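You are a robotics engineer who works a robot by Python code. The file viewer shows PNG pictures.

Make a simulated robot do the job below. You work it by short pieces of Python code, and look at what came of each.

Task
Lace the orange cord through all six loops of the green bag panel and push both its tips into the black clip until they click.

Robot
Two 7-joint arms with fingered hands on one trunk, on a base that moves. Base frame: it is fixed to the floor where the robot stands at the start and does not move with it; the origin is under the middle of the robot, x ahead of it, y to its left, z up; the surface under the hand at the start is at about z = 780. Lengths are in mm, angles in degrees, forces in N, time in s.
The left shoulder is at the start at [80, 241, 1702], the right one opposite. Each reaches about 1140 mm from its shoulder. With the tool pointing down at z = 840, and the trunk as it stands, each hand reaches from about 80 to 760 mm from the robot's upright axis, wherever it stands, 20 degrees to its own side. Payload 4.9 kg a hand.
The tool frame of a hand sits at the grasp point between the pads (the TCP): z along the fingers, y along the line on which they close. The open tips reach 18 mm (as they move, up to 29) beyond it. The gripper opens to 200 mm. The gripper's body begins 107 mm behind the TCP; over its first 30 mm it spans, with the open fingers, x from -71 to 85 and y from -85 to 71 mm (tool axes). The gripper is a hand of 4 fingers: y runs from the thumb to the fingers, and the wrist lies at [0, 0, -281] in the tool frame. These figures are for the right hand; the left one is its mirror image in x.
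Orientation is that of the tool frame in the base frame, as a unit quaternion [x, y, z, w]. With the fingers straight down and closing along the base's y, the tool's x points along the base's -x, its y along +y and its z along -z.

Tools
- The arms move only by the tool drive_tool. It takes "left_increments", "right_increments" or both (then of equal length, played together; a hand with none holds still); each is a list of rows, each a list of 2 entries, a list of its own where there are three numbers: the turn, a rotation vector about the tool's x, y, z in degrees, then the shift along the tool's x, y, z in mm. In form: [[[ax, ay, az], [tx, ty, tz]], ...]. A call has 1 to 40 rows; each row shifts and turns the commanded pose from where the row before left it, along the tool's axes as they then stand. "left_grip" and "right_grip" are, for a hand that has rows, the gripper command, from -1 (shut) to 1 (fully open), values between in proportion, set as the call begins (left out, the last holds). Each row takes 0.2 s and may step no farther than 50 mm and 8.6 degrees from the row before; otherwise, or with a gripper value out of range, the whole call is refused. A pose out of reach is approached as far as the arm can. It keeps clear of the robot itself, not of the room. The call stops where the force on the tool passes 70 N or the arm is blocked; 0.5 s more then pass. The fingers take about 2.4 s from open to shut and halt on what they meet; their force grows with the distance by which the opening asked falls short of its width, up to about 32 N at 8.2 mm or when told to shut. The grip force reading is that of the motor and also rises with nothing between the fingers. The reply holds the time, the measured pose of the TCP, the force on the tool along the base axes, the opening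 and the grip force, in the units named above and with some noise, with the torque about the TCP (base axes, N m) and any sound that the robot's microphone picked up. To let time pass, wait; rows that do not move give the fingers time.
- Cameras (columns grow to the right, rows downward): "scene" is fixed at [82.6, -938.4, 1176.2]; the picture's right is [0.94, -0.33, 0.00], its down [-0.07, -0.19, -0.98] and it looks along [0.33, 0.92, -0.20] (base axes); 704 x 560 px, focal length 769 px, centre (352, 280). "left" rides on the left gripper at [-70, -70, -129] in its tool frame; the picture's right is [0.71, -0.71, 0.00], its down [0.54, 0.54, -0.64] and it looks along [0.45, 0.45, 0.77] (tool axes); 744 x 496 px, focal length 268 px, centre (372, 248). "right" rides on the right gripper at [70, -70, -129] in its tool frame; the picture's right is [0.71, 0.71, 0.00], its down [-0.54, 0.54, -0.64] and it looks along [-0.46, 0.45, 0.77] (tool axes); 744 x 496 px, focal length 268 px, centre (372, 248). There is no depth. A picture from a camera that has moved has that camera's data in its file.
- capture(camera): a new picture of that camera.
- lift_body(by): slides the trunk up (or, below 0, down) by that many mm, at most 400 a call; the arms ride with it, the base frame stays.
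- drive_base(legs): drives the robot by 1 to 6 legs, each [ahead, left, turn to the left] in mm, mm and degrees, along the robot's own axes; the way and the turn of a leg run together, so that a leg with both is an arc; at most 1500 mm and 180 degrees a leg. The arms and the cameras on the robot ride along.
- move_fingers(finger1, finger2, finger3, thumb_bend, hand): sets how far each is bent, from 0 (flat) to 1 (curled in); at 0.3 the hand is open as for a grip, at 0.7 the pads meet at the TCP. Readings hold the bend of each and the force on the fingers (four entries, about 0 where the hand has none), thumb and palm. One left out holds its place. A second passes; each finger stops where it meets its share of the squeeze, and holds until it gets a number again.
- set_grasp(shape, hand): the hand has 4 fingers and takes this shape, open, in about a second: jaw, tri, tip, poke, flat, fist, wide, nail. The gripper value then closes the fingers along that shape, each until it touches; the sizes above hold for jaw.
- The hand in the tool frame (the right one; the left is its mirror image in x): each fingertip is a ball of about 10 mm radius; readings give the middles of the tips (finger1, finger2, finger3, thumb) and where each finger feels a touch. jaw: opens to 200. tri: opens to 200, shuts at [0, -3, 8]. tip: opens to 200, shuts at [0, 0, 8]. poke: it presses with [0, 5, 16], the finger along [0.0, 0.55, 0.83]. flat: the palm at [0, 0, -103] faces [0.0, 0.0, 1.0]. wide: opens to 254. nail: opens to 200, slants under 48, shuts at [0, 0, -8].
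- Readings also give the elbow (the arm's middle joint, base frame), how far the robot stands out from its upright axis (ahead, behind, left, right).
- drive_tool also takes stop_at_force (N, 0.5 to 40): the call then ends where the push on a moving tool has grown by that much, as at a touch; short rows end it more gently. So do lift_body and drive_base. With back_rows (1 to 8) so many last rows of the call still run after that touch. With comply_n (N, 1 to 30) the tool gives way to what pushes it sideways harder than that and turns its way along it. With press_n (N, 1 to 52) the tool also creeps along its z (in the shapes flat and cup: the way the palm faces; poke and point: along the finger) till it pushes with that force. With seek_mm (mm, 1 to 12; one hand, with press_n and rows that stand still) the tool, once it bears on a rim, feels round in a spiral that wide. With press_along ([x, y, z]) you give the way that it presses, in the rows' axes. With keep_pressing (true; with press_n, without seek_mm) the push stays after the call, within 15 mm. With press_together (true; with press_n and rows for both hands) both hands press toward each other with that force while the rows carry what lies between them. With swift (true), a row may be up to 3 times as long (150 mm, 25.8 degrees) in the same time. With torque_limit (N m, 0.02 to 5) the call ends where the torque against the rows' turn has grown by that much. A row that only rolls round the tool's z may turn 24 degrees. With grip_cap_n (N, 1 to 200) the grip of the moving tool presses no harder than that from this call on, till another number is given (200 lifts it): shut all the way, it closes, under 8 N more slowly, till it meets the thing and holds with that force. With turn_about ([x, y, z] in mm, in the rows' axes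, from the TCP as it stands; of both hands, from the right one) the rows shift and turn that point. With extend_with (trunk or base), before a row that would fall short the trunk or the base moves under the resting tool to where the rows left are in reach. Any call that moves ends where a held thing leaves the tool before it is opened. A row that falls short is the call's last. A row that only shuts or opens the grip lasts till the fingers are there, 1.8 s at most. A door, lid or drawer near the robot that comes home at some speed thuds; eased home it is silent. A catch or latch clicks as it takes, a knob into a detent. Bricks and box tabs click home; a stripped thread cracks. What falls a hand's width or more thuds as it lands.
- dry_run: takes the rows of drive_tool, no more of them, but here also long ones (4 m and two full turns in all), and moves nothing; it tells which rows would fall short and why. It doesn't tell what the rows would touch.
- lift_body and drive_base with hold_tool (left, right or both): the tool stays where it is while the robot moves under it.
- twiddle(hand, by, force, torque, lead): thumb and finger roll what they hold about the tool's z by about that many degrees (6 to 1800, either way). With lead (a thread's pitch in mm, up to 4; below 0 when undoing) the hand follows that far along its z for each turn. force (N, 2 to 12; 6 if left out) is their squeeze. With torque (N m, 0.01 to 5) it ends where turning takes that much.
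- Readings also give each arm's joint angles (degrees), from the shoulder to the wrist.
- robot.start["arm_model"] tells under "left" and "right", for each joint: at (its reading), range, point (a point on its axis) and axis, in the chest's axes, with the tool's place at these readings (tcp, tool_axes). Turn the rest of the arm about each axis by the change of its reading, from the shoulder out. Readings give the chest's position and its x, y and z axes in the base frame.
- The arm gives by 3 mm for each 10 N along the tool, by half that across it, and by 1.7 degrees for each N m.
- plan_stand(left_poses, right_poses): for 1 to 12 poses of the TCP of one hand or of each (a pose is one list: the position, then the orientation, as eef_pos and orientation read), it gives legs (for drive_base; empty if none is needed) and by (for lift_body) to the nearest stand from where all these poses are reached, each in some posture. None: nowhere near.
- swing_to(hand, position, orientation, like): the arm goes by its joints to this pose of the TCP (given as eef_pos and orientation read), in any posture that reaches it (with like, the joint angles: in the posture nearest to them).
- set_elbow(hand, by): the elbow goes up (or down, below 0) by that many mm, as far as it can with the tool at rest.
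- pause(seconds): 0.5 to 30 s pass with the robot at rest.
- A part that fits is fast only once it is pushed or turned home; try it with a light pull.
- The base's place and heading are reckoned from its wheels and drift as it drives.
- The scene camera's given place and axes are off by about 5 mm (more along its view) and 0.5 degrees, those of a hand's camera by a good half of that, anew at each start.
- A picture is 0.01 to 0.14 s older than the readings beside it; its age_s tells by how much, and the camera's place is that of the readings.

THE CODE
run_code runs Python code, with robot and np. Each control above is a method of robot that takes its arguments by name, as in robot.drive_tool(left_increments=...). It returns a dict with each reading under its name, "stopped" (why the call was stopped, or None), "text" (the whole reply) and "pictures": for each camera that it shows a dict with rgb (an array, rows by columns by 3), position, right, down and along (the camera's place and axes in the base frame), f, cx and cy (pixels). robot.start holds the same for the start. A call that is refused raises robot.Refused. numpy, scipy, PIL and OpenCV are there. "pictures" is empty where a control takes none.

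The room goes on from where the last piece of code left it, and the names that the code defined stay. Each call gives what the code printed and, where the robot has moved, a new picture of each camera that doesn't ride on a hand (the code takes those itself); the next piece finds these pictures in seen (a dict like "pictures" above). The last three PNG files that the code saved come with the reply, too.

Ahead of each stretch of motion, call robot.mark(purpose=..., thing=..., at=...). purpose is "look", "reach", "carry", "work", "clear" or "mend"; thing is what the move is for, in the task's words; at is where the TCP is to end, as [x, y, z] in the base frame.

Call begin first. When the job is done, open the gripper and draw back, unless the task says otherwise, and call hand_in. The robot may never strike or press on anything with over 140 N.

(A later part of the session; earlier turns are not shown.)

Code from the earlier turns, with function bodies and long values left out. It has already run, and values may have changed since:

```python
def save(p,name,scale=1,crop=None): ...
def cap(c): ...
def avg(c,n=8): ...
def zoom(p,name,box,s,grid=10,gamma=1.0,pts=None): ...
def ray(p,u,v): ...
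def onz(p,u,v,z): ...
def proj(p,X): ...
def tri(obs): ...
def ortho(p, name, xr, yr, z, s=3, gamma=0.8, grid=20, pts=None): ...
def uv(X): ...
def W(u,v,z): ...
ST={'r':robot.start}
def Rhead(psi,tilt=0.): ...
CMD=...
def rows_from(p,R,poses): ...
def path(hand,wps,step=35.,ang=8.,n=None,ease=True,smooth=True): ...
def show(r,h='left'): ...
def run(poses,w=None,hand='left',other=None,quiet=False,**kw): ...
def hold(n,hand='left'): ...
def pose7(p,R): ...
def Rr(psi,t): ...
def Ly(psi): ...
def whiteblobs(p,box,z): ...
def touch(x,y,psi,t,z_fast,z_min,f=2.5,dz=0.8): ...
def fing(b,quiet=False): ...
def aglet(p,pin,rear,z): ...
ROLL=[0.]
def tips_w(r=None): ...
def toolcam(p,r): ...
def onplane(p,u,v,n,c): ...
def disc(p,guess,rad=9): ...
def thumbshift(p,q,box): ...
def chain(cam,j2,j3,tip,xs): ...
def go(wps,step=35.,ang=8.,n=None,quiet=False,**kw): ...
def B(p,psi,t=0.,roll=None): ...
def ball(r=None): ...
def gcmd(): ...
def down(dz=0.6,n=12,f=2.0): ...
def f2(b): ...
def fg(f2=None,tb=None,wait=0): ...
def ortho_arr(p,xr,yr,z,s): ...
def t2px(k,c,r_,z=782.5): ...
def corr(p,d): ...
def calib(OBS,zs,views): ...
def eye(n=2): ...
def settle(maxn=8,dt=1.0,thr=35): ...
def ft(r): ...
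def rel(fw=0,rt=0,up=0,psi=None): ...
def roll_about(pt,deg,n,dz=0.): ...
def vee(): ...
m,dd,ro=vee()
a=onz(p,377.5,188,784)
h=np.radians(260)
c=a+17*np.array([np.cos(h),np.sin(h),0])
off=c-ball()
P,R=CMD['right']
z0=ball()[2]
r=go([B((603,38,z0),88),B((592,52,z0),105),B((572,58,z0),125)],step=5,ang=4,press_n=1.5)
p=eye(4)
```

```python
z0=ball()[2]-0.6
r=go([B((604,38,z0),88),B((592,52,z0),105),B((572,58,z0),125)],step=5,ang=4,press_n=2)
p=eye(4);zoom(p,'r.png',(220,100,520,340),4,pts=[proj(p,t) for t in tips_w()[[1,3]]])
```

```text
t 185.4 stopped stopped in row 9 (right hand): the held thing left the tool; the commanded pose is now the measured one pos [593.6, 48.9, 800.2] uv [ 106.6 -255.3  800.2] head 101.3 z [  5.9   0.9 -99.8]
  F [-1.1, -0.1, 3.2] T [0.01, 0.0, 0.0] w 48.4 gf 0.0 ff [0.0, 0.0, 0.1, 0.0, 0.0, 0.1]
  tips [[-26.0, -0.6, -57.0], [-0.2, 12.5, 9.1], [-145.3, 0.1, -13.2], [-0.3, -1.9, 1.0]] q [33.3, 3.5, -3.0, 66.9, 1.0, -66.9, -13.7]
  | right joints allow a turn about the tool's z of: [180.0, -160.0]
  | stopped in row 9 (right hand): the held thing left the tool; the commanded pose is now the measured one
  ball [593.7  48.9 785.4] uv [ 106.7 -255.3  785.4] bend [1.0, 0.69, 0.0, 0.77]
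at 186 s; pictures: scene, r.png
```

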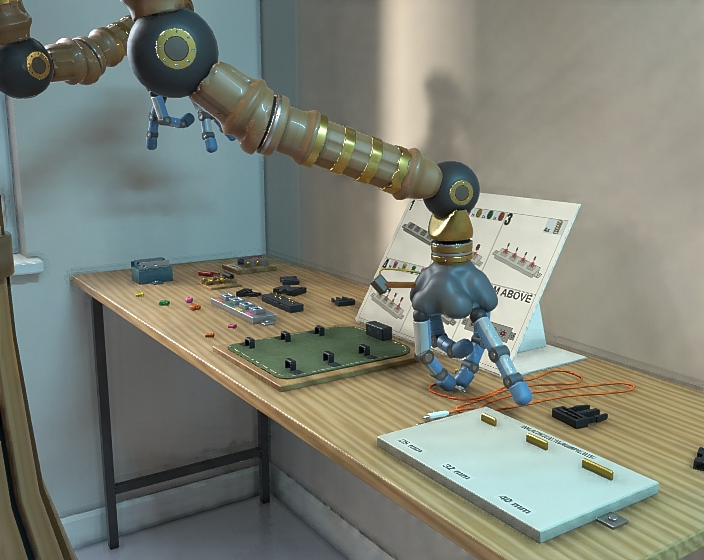

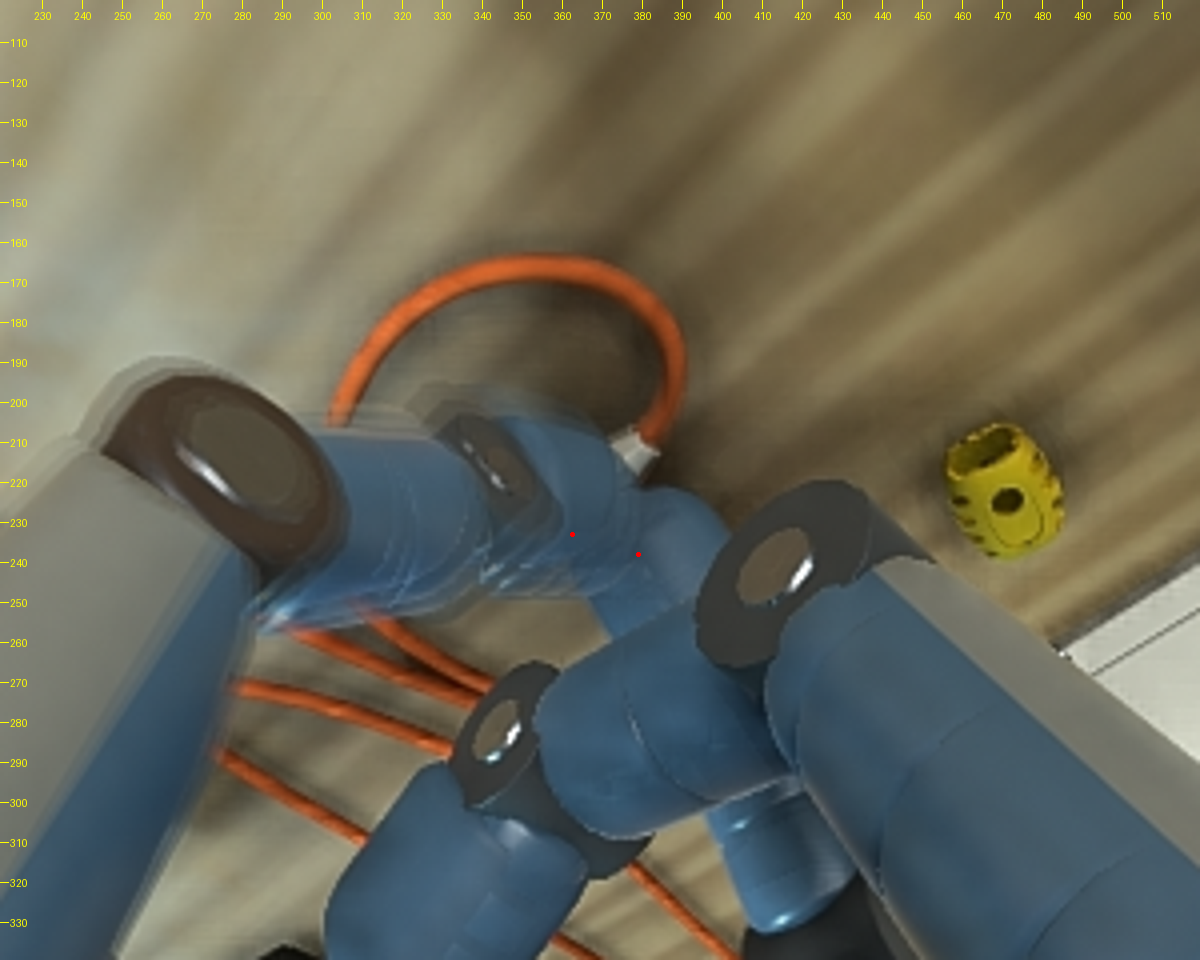

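```python
for i in range(6):
    r=robot.pause(seconds=0.5);ST['r']=r;print(r['time_s'],r['right_bend'],r['right_fingertips'][1],r['right_fingertips'][3],r['right_finger forces'],r['right_force'],r['right_eef_pos'],r.get('right_touch'))
p=eye(2);zoom(p,'r.png',(220,100,520,340),4,pts=[proj(p,t) for t in tips_w()[[1,3]]])
```

```text
186.6 [1.0, 0.71, 0.0, 0.8] [0.2, 7.8, 7.2] [-0.4, -6.4, 1.8] [0.0, 0.0, 0.1, 0.1, 0.0, 0.0] [1.2, 0.0, 0.2] [593.2, 48.7, 800.2] None
187.2 [1.0, 0.71, 0.0, 0.71] [-0.5, 7.7, 7.6] [-0.6, -15.5, 7.7] [0.1, 0.1, 0.0, 0.0, 2.6, 0.0] [0.3, 1.9, 2.9] [594.2, 49.6, 800.1] [None, None, None, [0.9, -13.2, 19.2]]
187.7 [1.0, 0.71, 0.0, 0.68] [-0.5, 7.7, 7.6] [0.3, -8.9, 3.1] [0.1, 0.1, 0.0, 0.0, 0.1, 0.1] [0.3, -0.8, 0.0] [594.7, 49.3, 799.7] None
188.3 [1.0, 0.71, 0.0, 0.69] [-0.3, 6.7, 5.5] [-0.3, -11.9, 6.0] [0.1, 0.2, 0.1, 0.0, 0.7, 0.1] [-0.3, -0.2, 0.5] [594.2, 49.2, 799.8] [None, None, None, [1.0, -4.5, 12.2]]
188.9 [1.0, 0.7, 0.0, 0.68] [-0.5, 9.0, 8.8] [-0.2, -8.2, 4.2] [0.0, 0.0, 0.0, 0.0, 1.7, 0.0] [0.1, -0.5, 1.3] [594.7, 49.3, 800.2] [None, None, None, [-0.1, -5.7, 10.9]]
189.4 [1.0, 0.71, 0.0, 0.68] [-0.3, 8.2, 7.3] [-0.2, -8.2, 4.2] [0.0, 1.0, 0.0, 0.1, 0.9, 0.0] [0.0, 0.0, 0.6] [594.5, 49.3, 799.8] [None, [0.2, 0.0, 9.7], None, [0.0, -3.3, 9.4]]
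at 189 s; pictures: scene, r.png
```

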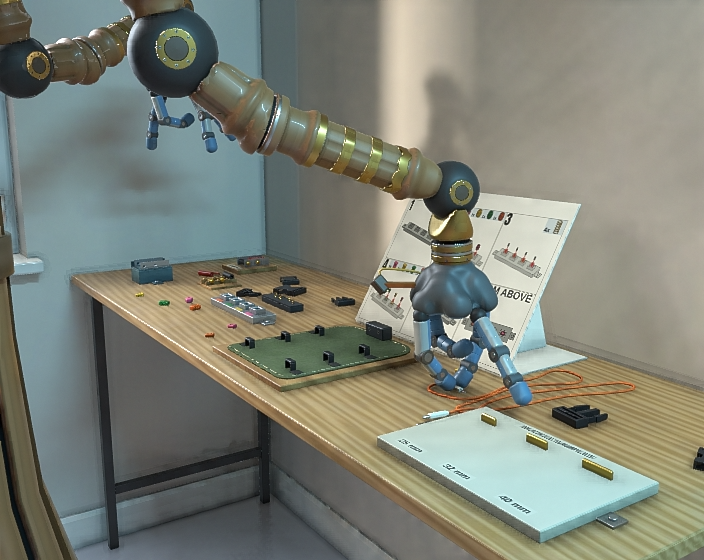

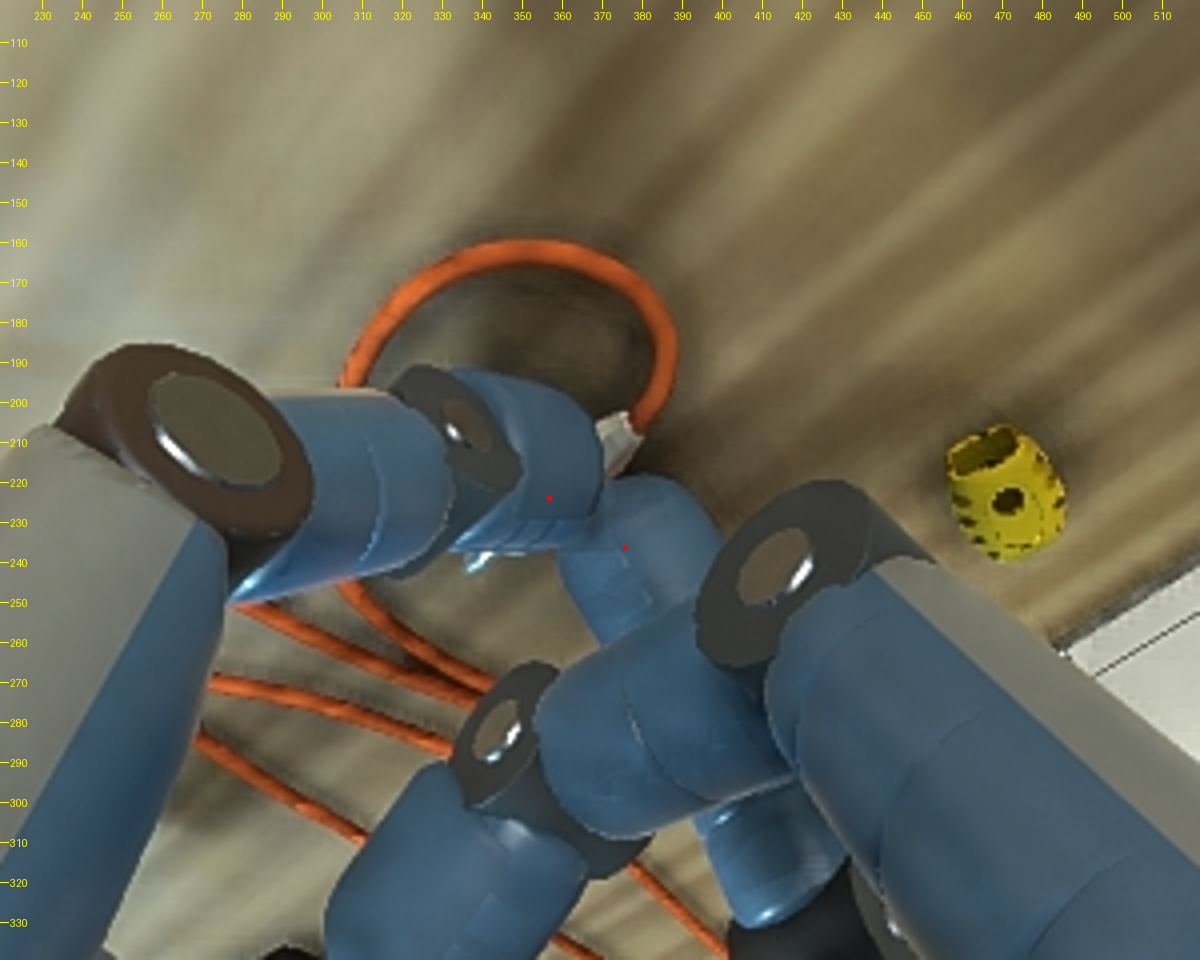

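```python
def drag(wps,step=5,ang=4,tries=4,**kw):
    ps=path('right',wps,step,ang)
    import re
    for k in range(tries):
        r=run(ps[:40],hand='right',quiet=True,**kw)
        print(r['time_s'],r['stopped'],r['right_eef_pos'],r['right_force'],r['right_finger forces'],r['right_fingertips'][1],r['right_fingertips'][3])
        if r['stopped'] and 'left the tool' in r['stopped']:
            n=int(re.search(r'row (\d+)',r['stopped']).group(1))
            cur=CMD['right'][0];j=int(np.argmin([np.linalg.norm(q[0]-cur) for q in ps[:n+1]]))
            ps=ps[j+1:]
            if not ps: break
        elif not r['stopped'] and len(ps)>40: ps=ps[40:]
        else: break
    print('ball',ball(),uv(ball()));return r
z0=784.2
robot.mark(purpose='mend',thing='tip of the orange cord',at=[545,60,799])
r=drag([B((578,58,z0),118),B((545,60,z0),143)],tries=2)
p=eye(2);zoom(p,'r.png',(220,100,520,340),4,pts=[proj(p,t) for t in tips_w()[[1,3]]])
```

```text
190.4 stopped in row 3 (right hand): the held thing left the tool; the commanded pose is now the measured one [594.6, 48.9, 799.3] [-0.4, 0.1, 1.1] [0.0, 0.5, 0.0, 0.1, 0.1, 0.0] [-0.3, 8.2, 7.3] [-0.1, -13.4, 6.8]
193.1 None [543.0, 61.1, 799.4] [-0.3, 0.6, 0.9] [0.0, 0.1, 0.1, 0.0, 0.0, 0.0] [1.1, 10.2, 7.0] [0.0, -7.7, 2.3]
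ball [543.   61.2 784.6] [  60.6 -231.   784.6]
at 193 s; pictures: scene, r.png
```

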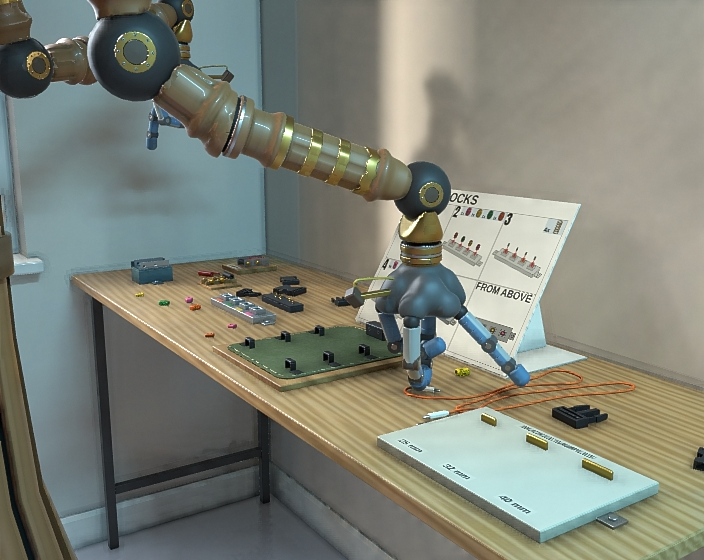

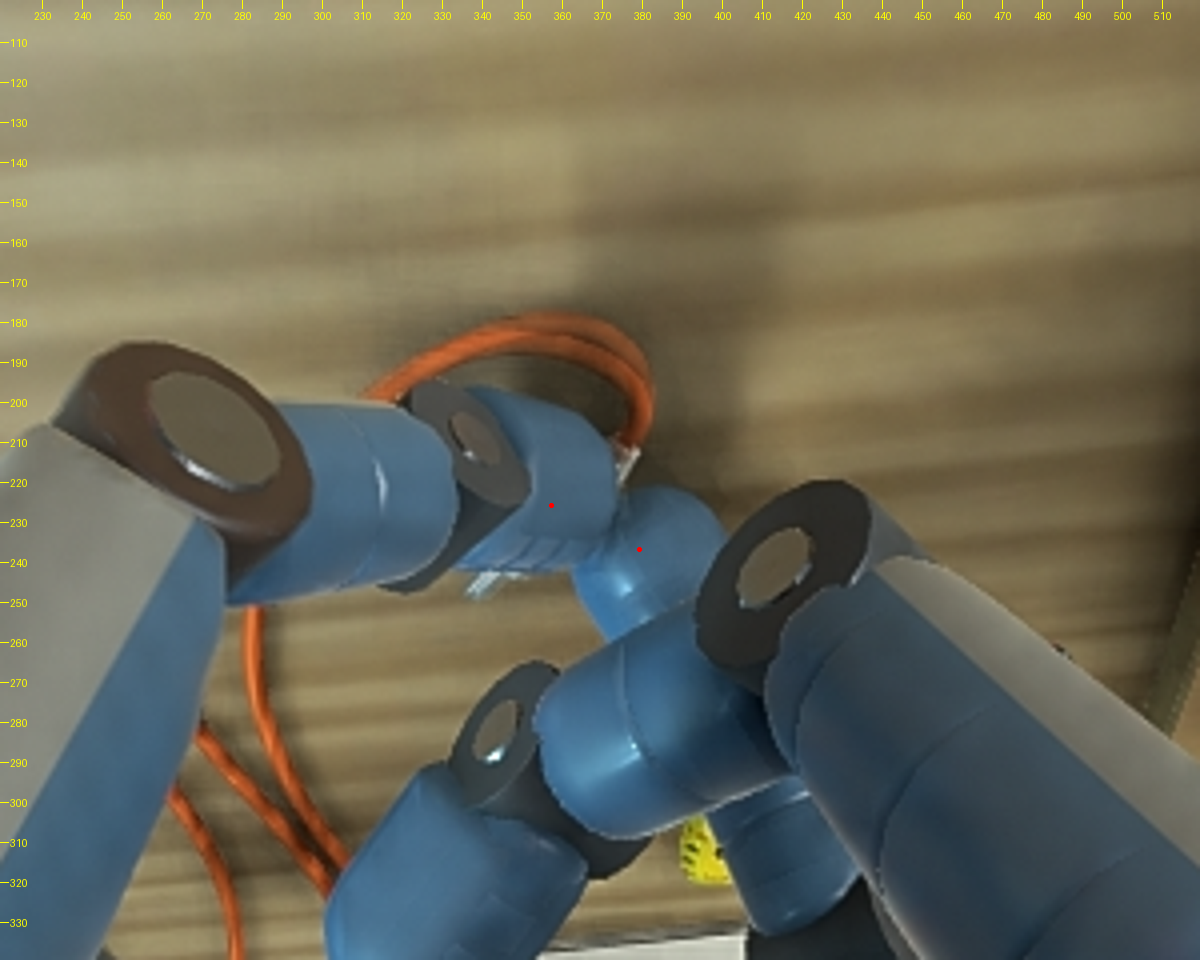

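```python
r=robot.pause(seconds=1.0);ST['r']=r;show(r,'right')
p=eye(1);ortho(p,'o.png',(460,720),(-90,150),783,s=4)
s=avg('scene',3);zoom(s,'s.png',(380,340,560,440),8)
```

```text
t 194.8 stopped None pos [542.9, 60.8, 799.6] uv [  60.4 -231.3  799.6] head 143.0 z [  3.7   4.9 -99.8]
  F [-0.1, -0.3, -0.2] T [0.0, 0.07, 0.01] w 55.7 gf 0.1 ff [0.1, 0.0, 0.1, 0.1, 0.1, 0.0]
  tips [[-26.0, -0.6, -57.0], [-0.4, 8.3, 5.9], [-145.3, 0.1, -13.2], [0.2, -13.8, 6.4]] q [33.2, -2.4, -2.4, 73.5, 3.0, -69.1, -56.5]
at 195 s; pictures: scene, o.png, s.png
```

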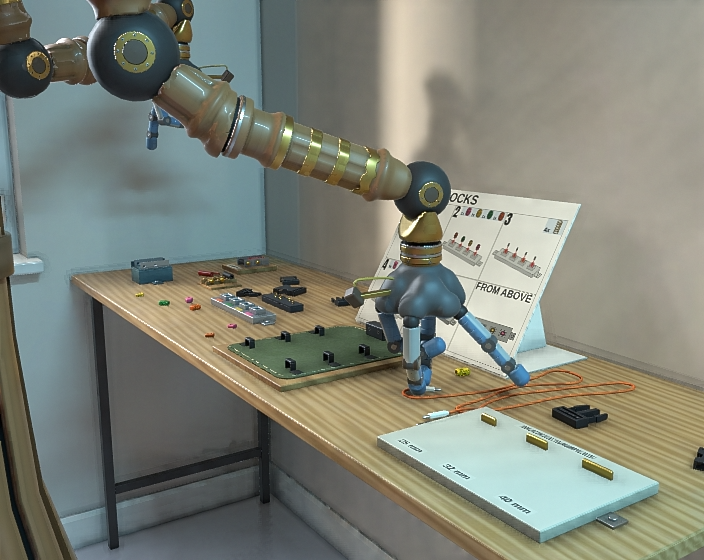

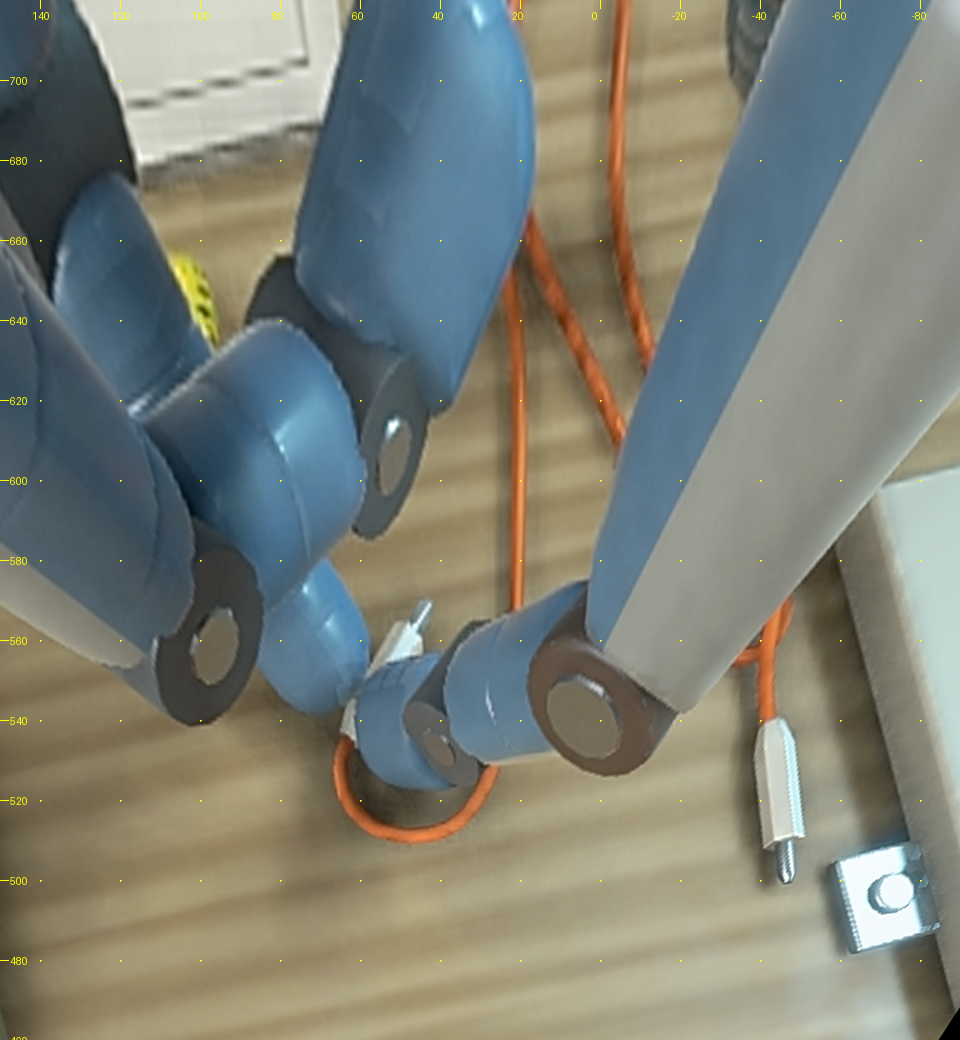

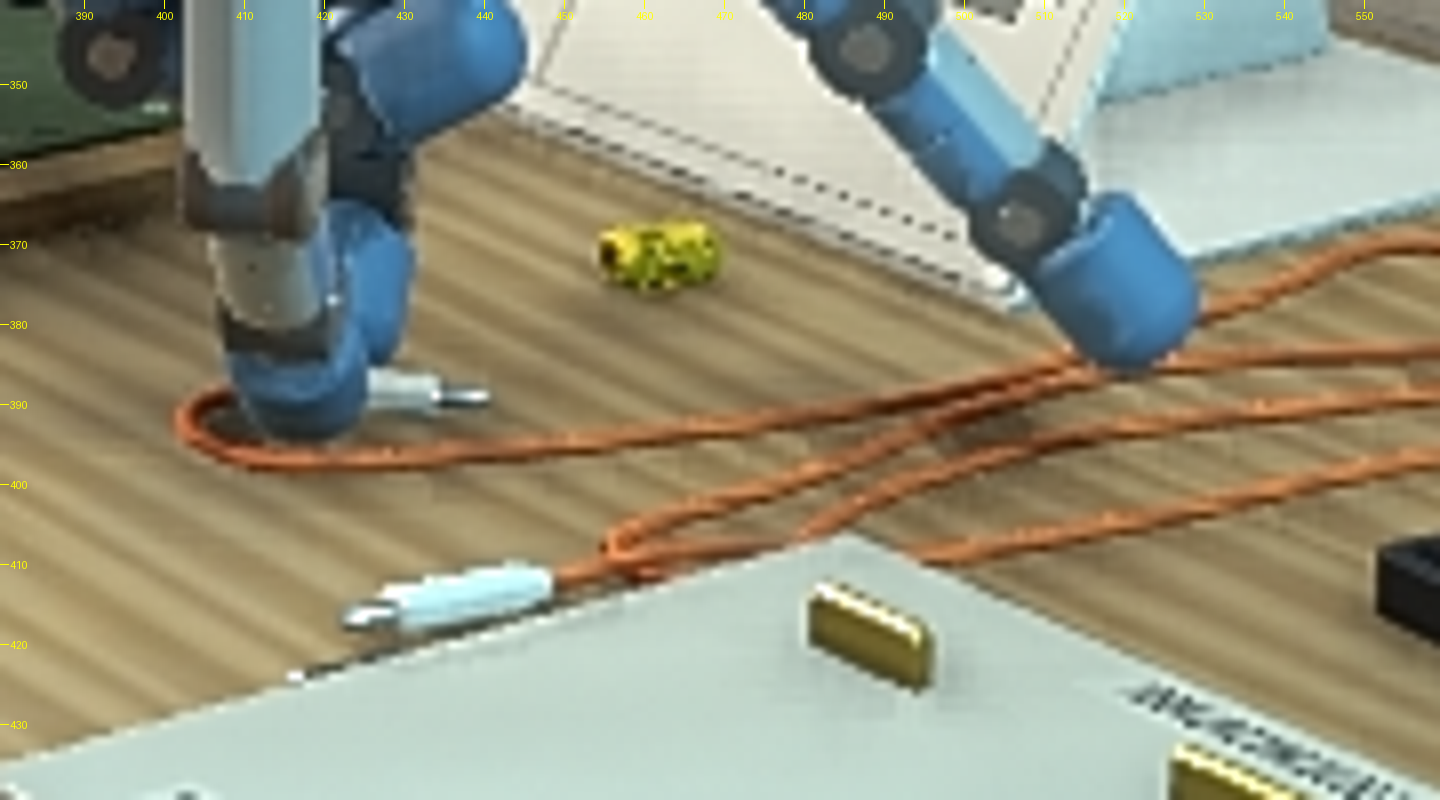

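```python
r=drag([B((542,66,783.8),163)],step=3,ang=3,tries=3)
r=robot.pause(seconds=0.8);ST['r']=r
p=eye(1);ortho(p,'o.png',(480,620),(0,120),784,s=6)
```

```text
196.9 None [539.6, 67.4, 799.5] [-0.2, -0.1, 0.3] [0.0, 0.0, 0.0, 0.0, 0.1, 0.0] [-0.3, 8.0, 7.1] [0.2, -13.8, 6.4]
ball [539.7  67.4 784.7] [  58.9 -224.1  784.7]
at 198 s; pictures: scene, o.png
```

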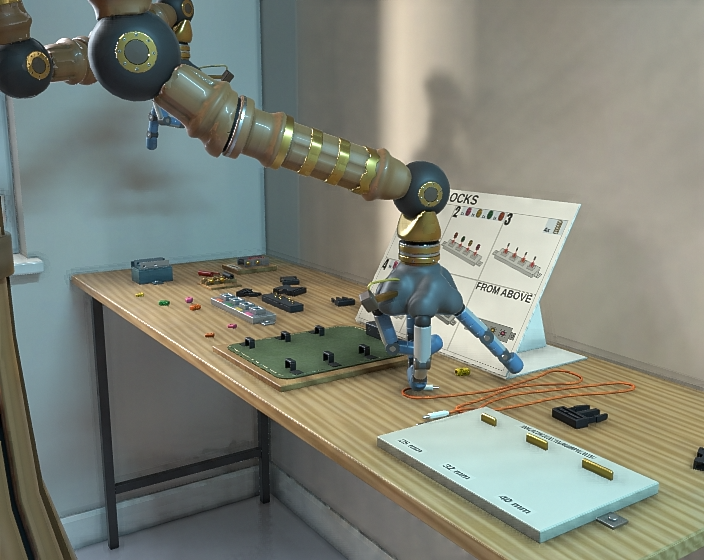

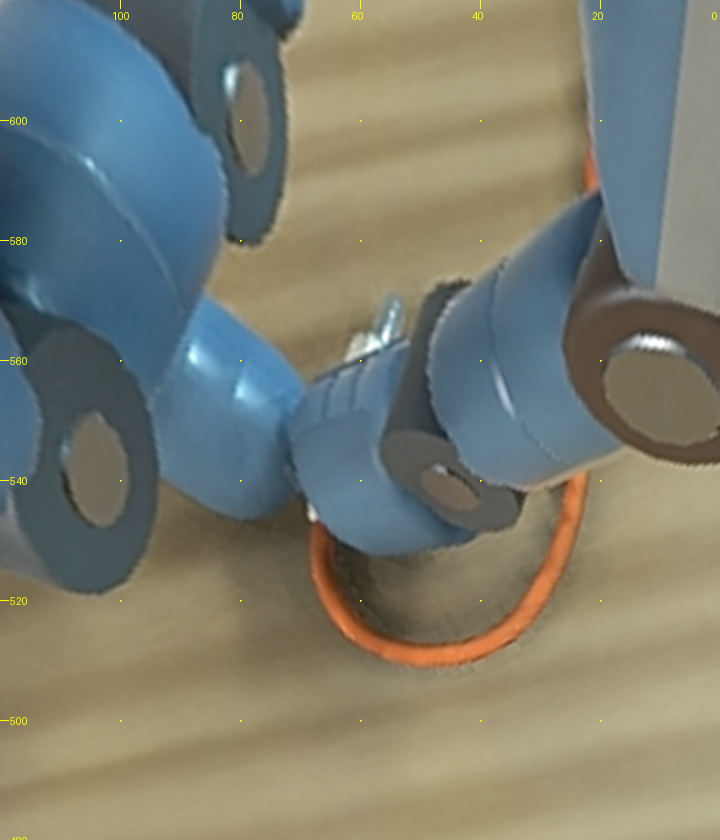

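```python
robot.mark(purpose='reach',thing='tip of the orange cord',at=[548,61,815])
P,R=CMD['right']
GP=np.array([0,0,0.]);ROLL[0]=0.
r=go([(P+np.array([0,0,18.]),R),B((540,64,865),125)],step=16,ang=8,quiet=True)
r=go([B((544,62,872),50),B((547,61,850),5),B((547,61,818),-17)],step=25,ang=8.3,w=20)
r=robot.pause(seconds=0.5);ST['r']=r;ft(r)
p=eye(3);save(p,'r.png',2);ortho(p,'o.png',(480,620),(0,120),784,s=6)
```

```text
ball [538.5  64.4 865.9] uv [  57.  -226.7  865.9] bend [1.0, 0.71, 0.0, 0.69]
t 203.8 stopped None pos [546.3, 62.1, 816.2] uv [  64.  -230.9  816.2] head -17.2 z [  -0.4    0.3 -100. ]
  F [0.6, -0.9, 0.9] T [-0.01, 0.0, 0.0] w 19.5 gf 0.0 ff [0.0, 0.0, 0.0, 0.1, 0.1, 0.1]
  tips [[145.1, 0.3, -12.4], [0.1, 19.3, -8.0], [-145.3, 0.1, -13.2], [-0.8, -19.7, -8.6]] q [35.9, -1.8, -7.0, 75.6, 0.0, -74.0, 106.7]
  | right joints allow a turn about the tool's z of: [60.0, -280.0]
  ball [546.3  62.1 816.2] uv [  64.  -230.9  816.2] bend [0.0, 0.72, 0.0, 0.61]
204.3 None nail [0.0, 0.72, 0.0, 0.61] [[145.1, 0.3, -12.4], [0.1, 19.3, -8.0], [-145.3, 0.1, -13.2], [-0.8, -19.7, -8.6]] [0.0, 0.0, 0.0, 0.0, 0.1, 0.1] 19.5
at 204 s; pictures: scene, r.png, o.png
```

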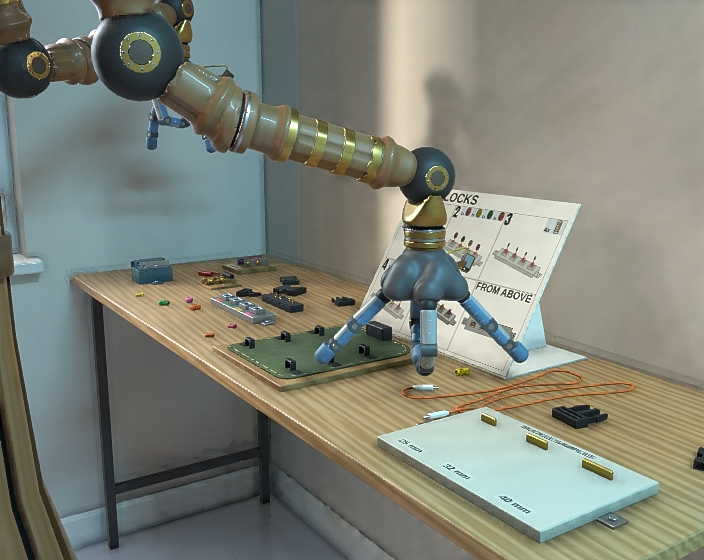

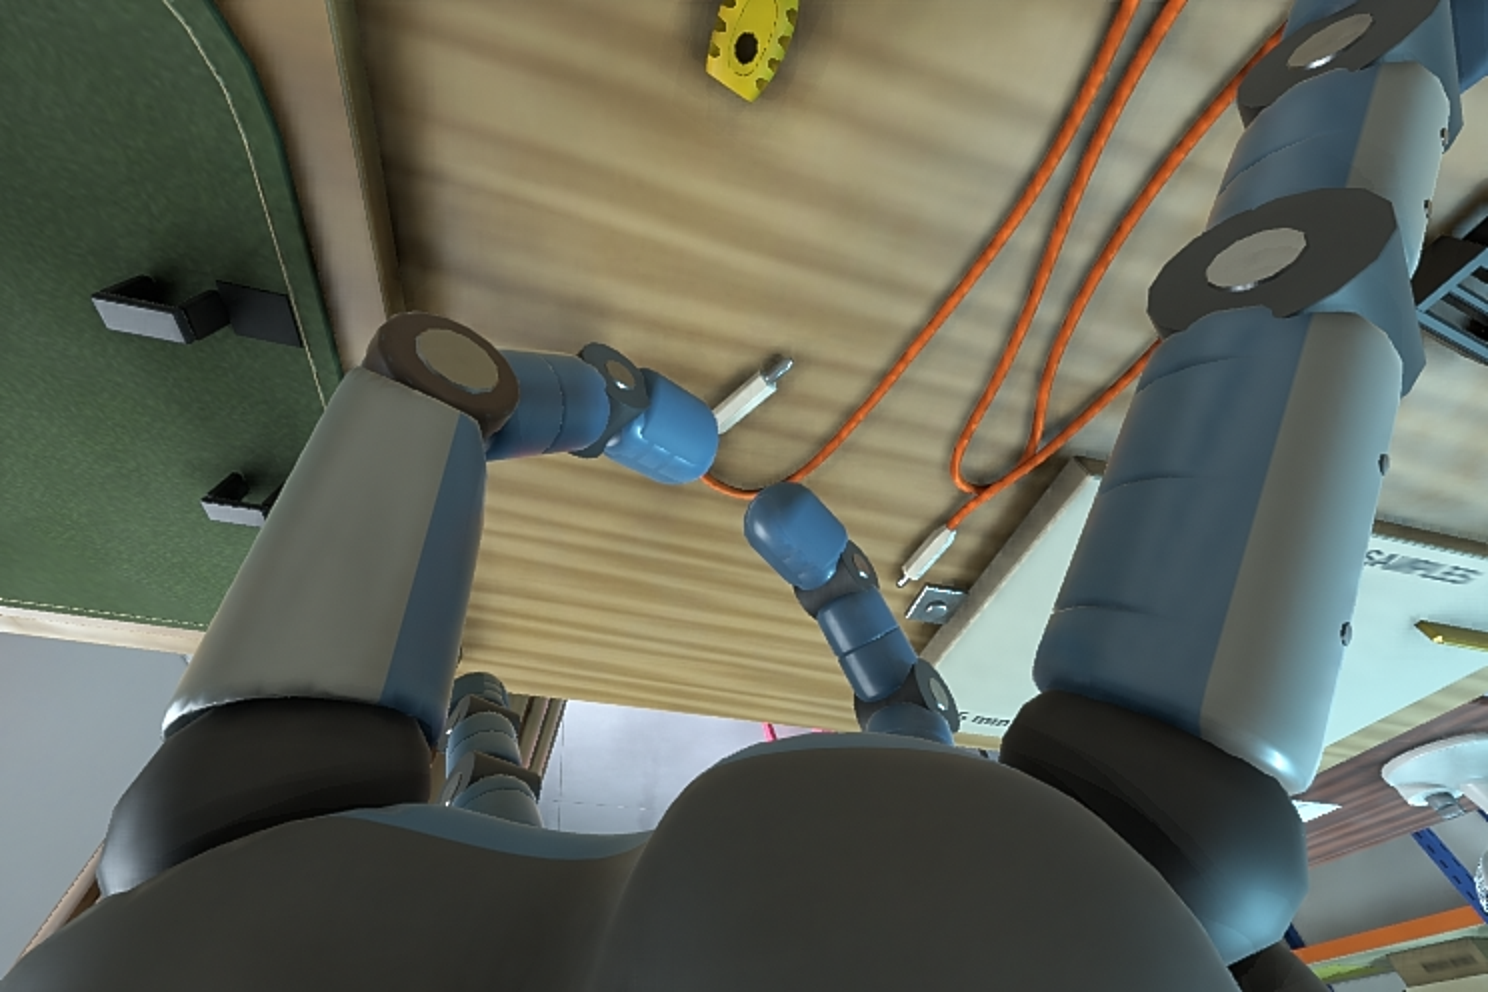

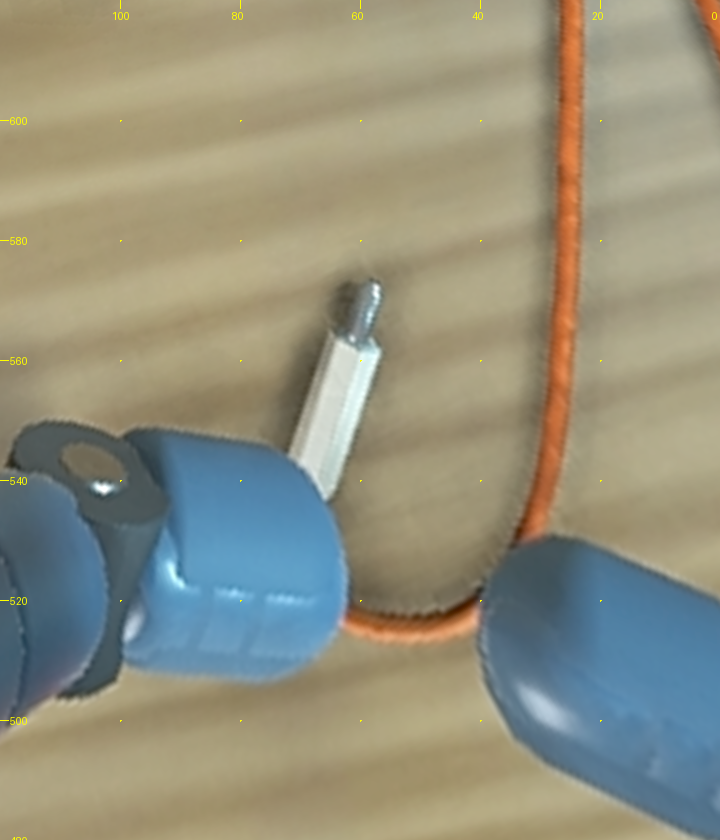

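```python
r=go([B((546.7,64.5,789.5),-17)],step=10,w=18)
p=eye(3);zoom(p,'r.png',(310,160,450,300),7,pts=[proj(p,t) for t in tips_w()[[1,3]]]);ortho(p,'o.png',(510,590),(20,100),784,s=10,grid=10,pts=[ball()])
```

```text
t 205.3 stopped None pos [546.1, 65.4, 790.2] uv [  64.6 -227.6  790.2] head -17.0 z [  -0.4    0.3 -100. ]
  F [0.2, -0.7, 0.5] T [0.03, 0.02, -0.01] w 17.7 gf 0.1 ff [0.1, 0.1, 0.0, 0.0, 0.1, 0.0]
  tips [[145.1, 0.3, -12.4], [0.1, 19.3, -8.0], [-145.3, 0.1, -13.2], [-0.1, -19.7, -8.5]] q [35.4, -0.1, -7.2, 69.6, 0.2, -69.5, 107.1]
  | right joints allow a turn about the tool's z of: [60.0, -280.0]
  ball [546.1  65.4 790.2] uv [  64.6 -227.6  790.2] bend [0.0, 0.72, 0.0, 0.61]
at 205 s; pictures: scene, r.png, o.png
```

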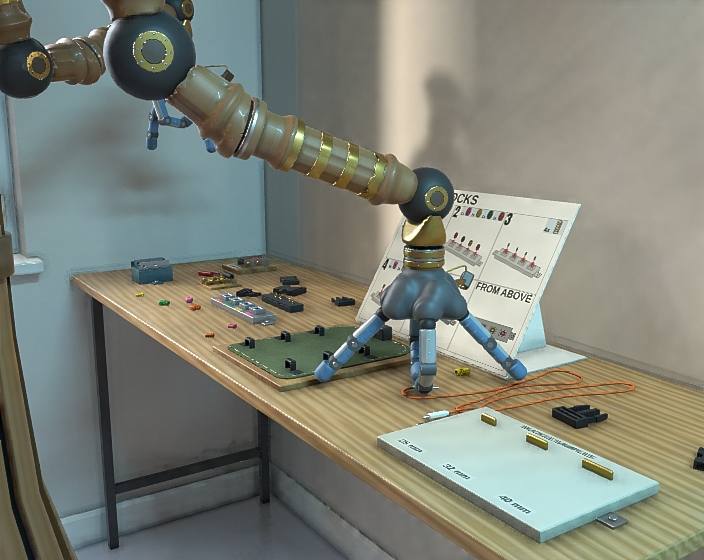

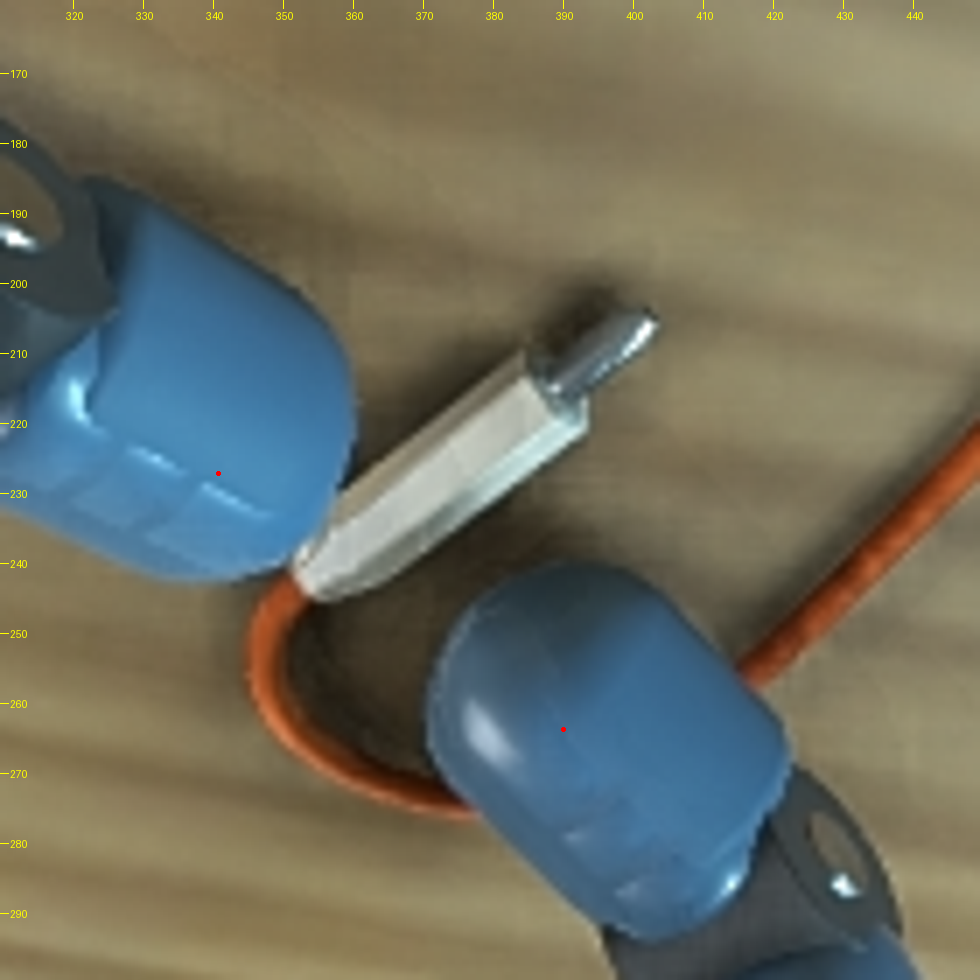

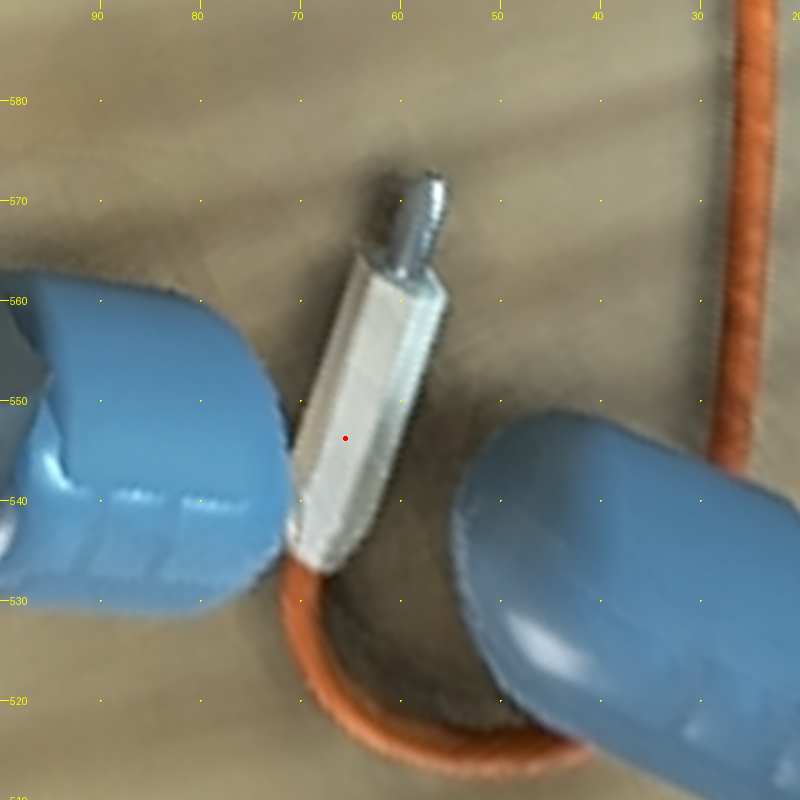

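```python
P,R=CMD['right']
r=run([(P+np.array([0,0,-2.]),R),(P+np.array([0,0,-4.]),R)]+[(P+np.array([0,0,-4.]),R)]*5,hand='right',press_n=3)
r=run(hold(6,'right'),hand='right',w=0,grip_cap_n=5,press_n=3)
p=eye(2);zoom(p,'r.png',(310,160,450,300),7,pts=[proj(p,t) for t in tips_w()[[1,3]]])
```

```text
t 206.9 stopped None pos [546.2, 66.0, 781.1] uv [  64.9 -227.1  781.1] head -17.0 z [  -0.2    0.2 -100. ]
  F [-0.1, 0.2, 3.7] T [0.01, 0.02, 0.01] w 18.8 gf 0.1 ff [0.0, 1.1, 0.0, 0.0, 1.7, 0.1]
  tips [[145.1, 0.3, -12.4], [-0.1, 18.0, -8.1], [-145.3, 0.1, -13.2], [0.1, -17.8, -7.7]] q [35.3, 0.4, -7.2, 67.6, 0.3, -68.1, 107.2]
  | right_touch: [-, [-0.1, 18.7, 0.7], -, [-0.4, -17.1, 1.3]]
  | right joints allow a turn about the tool's z of: [60.0, -280.0]
t 208.6 stopped None pos [547.7, 65.4, 783.1] uv [  66.2 -228.   783.1] head -17.1 z [   0.2    0.2 -100. ]
  F [0.0, 0.2, 6.9] T [0.01, -0.04, -0.03] w 4.4 gf 5.0 ff [0.1, 2.5, 3.4, 0.0, 2.5, 0.0]
  tips [[140.1, 0.5, -7.3], [-0.3, 11.4, -9.8], [-137.1, 0.0, -6.4], [0.4, -9.6, -9.4]] q [35.3, 0.3, -7.2, 68.0, 0.1, -67.9, 107.3]
  | right_touch: [-, [0.7, 3.3, -4.2], [-137.4, 0.0, 1.9], [0.2, -2.9, -3.8]]
  | right joints allow a turn about the tool's z of: [60.0, -280.0]
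at 209 s; pictures: scene, r.png
```

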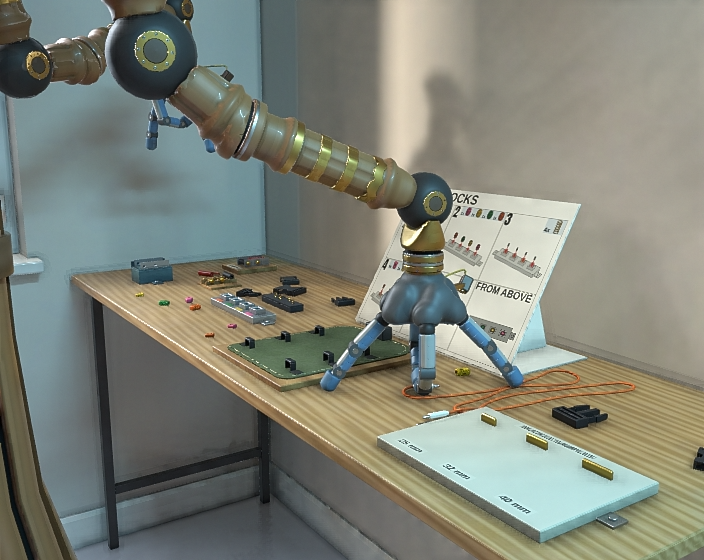

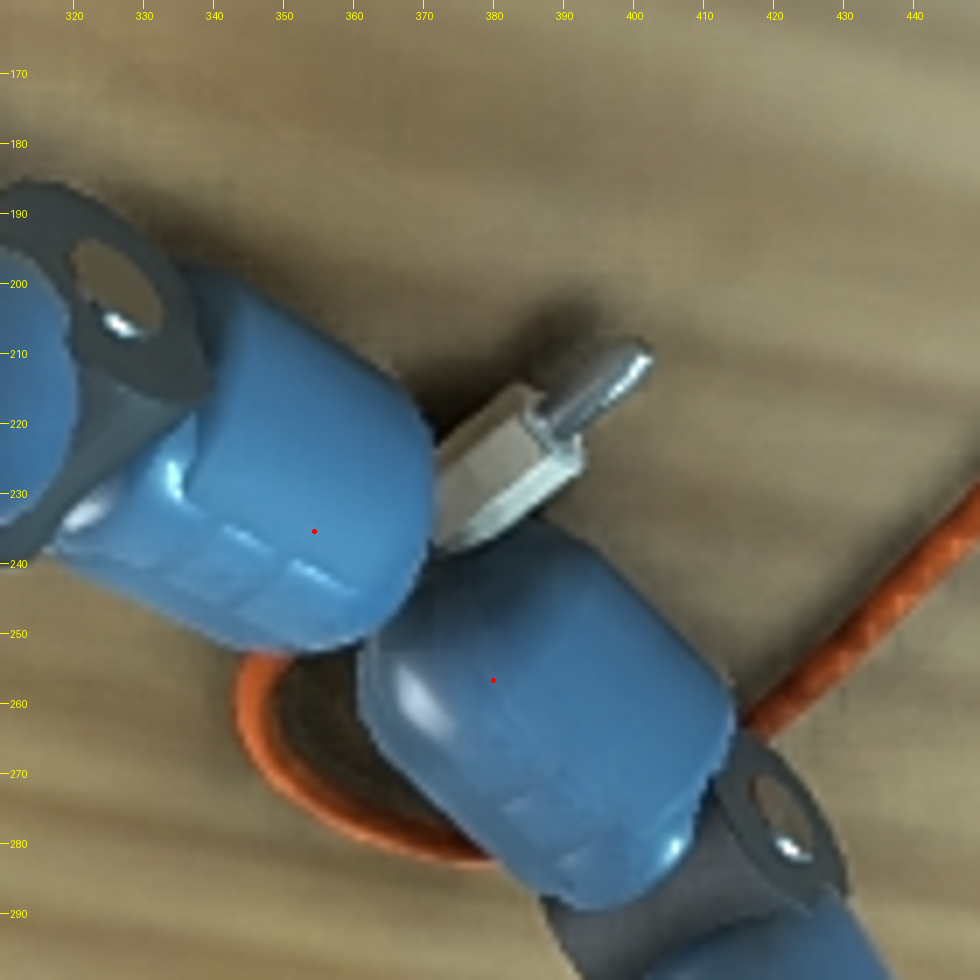

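```python
robot.mark(purpose='carry',thing='tip of the orange cord',at=[547,65,815])
P,R=CMD['right']
r=run([(P+np.array([0,0,z]),R) for z in (3,8,15,23,30)],hand='right')
p=eye(2);zoom(p,'r.png',(310,160,450,300),7,pts=[proj(p,t) for t in tips_w()[[1,3]]])
```

```text
t 210.0 stopped None pos [546.5, 65.4, 810.6] uv [  65.  -227.7  810.6] head -17.0 z [   0.     0.2 -100. ]
  F [0.3, 0.4, 0.3] T [0.0, 0.01, 0.0] w 4.4 gf 4.6 ff [0.1, 2.6, 0.0, 0.1, 2.4, 0.0]
  tips [[121.0, 0.2, 3.4], [-0.3, 11.4, -9.8], [-121.3, 0.4, 3.8], [0.4, -9.6, -9.4]] q [35.3, -1.5, -6.8, 74.3, -0.1, -72.6, 107.0]
  | right_touch: [-, [-0.5, 3.6, -4.1], -, [-0.3, -2.7, -4.4]]
  | right joints allow a turn about the tool's z of: [60.0, -280.0]
at 210 s; pictures: scene, r.png
```

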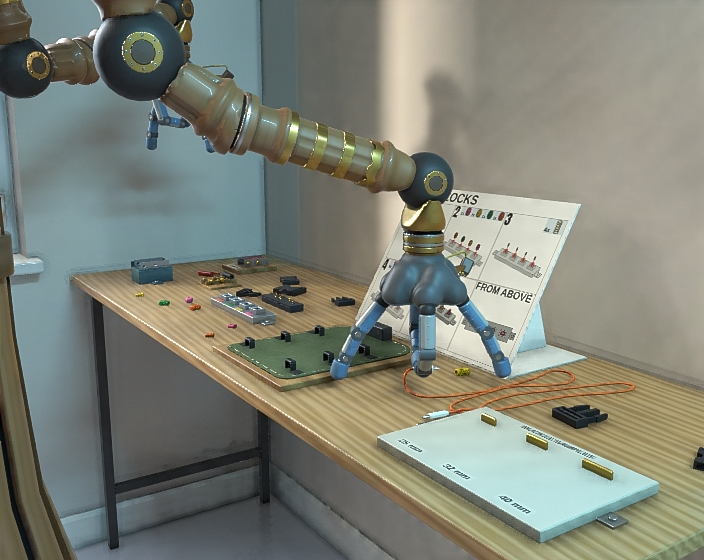

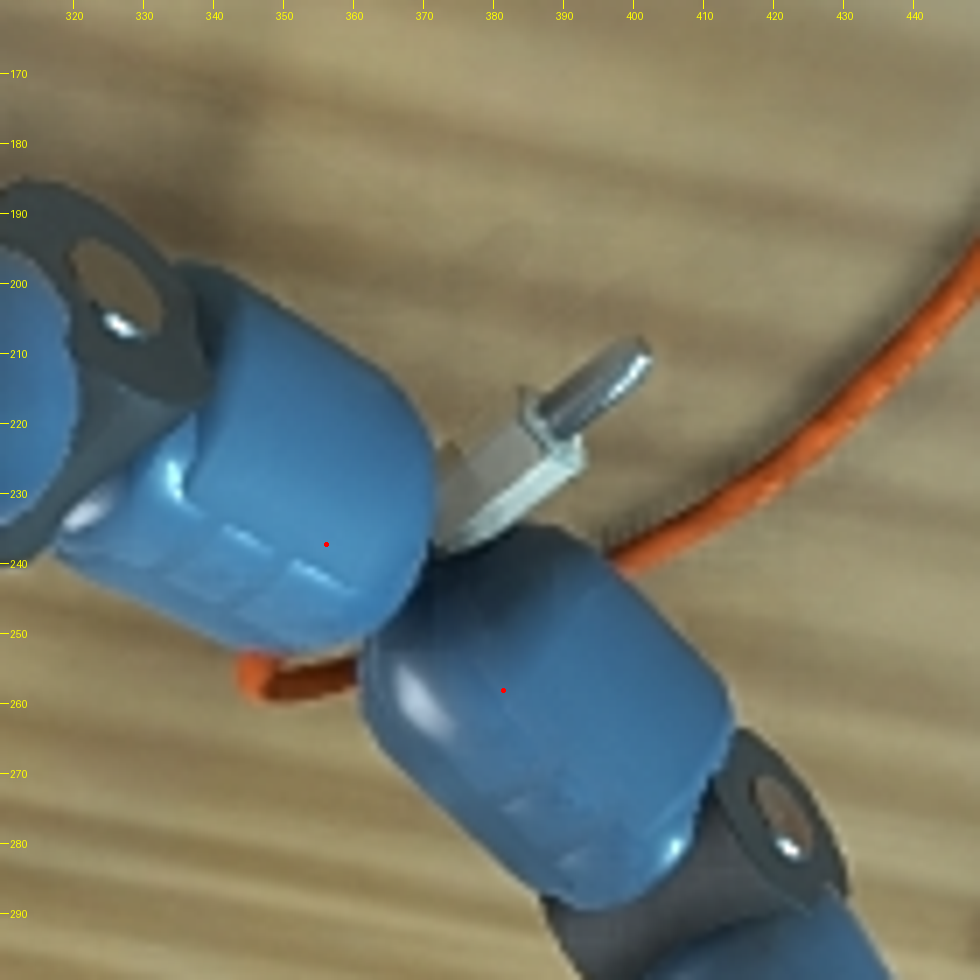

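```python
r=robot.pause(seconds=0.7);ST['r']=r;ft(r);print(r.get('right_touch'),r['right_grip_force'])
print(r['text'])
```

```text
210.7 None nail [0.23, 0.75, 0.23, 0.64] [[121.0, 0.2, 3.4], [-0.3, 11.4, -9.8], [-121.3, 0.4, 3.8], [0.4, -9.6, -9.4]] [0.0, 2.5, 0.0, 0.0, 2.2, 0.0] 4.4
[None, [0.0, 3.4, -4.4], None, [0.3, -2.8, -3.2]] 4.8
time_s: 210.7
left_eef_pos: [292.2, 811.7, 1124.5]
left_orientation: [-0.244, 0.97, -0.001, -0.001]
left_force: [0.6, -0.3, -0.2]
left_mean force: [0.18, -0.32, -0.08]
left_wrist_torque: [0.01, -0.01, 0.01]
left_width: 167.6
left_grip_force: 0.0
left_shape: fingers
left_bend: [0.0, 0.3, 1.0, 0.32]
left_finger forces: [0.0, 0.0, 0.0, 0.1, 0.0, 0.0]
left_fingertips: [[-143.9, 0.4, -11.8], [-0.5, 110.1, 6.9], [-25.7, -0.5, -57.6], [0.0, -110.3, 7.7]]
left_joint angles: [8.1, 9.4, 3.8, 106.0, -0.6, -115.4, 77.9]
left_elbow: [-5.2, 557.0, 1266.1]
right_eef_pos: [546.6, 65.5, 810.4]
right_orientation: [0.989, -0.148, 0.0, 0.0]
right_force: [-0.6, 0.2, -0.8]
right_mean force: [-0.32, 0.17, 0.14]
right_wrist_torque: [0.02, 0.02, -0.03]
right_width: 4.4
right_grip_force: 4.8
right_shape: nail
right_bend: [0.23, 0.75, 0.23, 0.64]
right_finger forces: [0.0, 2.5, 0.0, 0.0, 2.2, 0.0]
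right_fingertips: [[121.0, 0.2, 3.4], [-0.3, 11.4, -9.8], [-121.3, 0.4, 3.8], [0.4, -9.6, -9.4]]
right_touch: [-, [0.0, 3.4, -4.4], -, [0.3, -2.8, -3.2]]
right_joint angles: [35.3, -1.5, -6.8, 74.3, -0.1, -72.7, 107.0]
right_elbow: [161.3, 62.8, 1254.8]
trunk travel left (down, up): [-720.0, 120.0]
robot x, y, heading: [-53.0, 238.4, 28.3]
stands out: [736.0, 300.0, 461.0, 537.0]
chest position: [-50.1, 239.0, 1703.4]
chest axes: [[0.8802, 0.4746, -0.0029], [-0.4746, 0.8802, 0.0002], [0.0026, 0.0012, 1.0]]
at 211 s; pictures: scene
```

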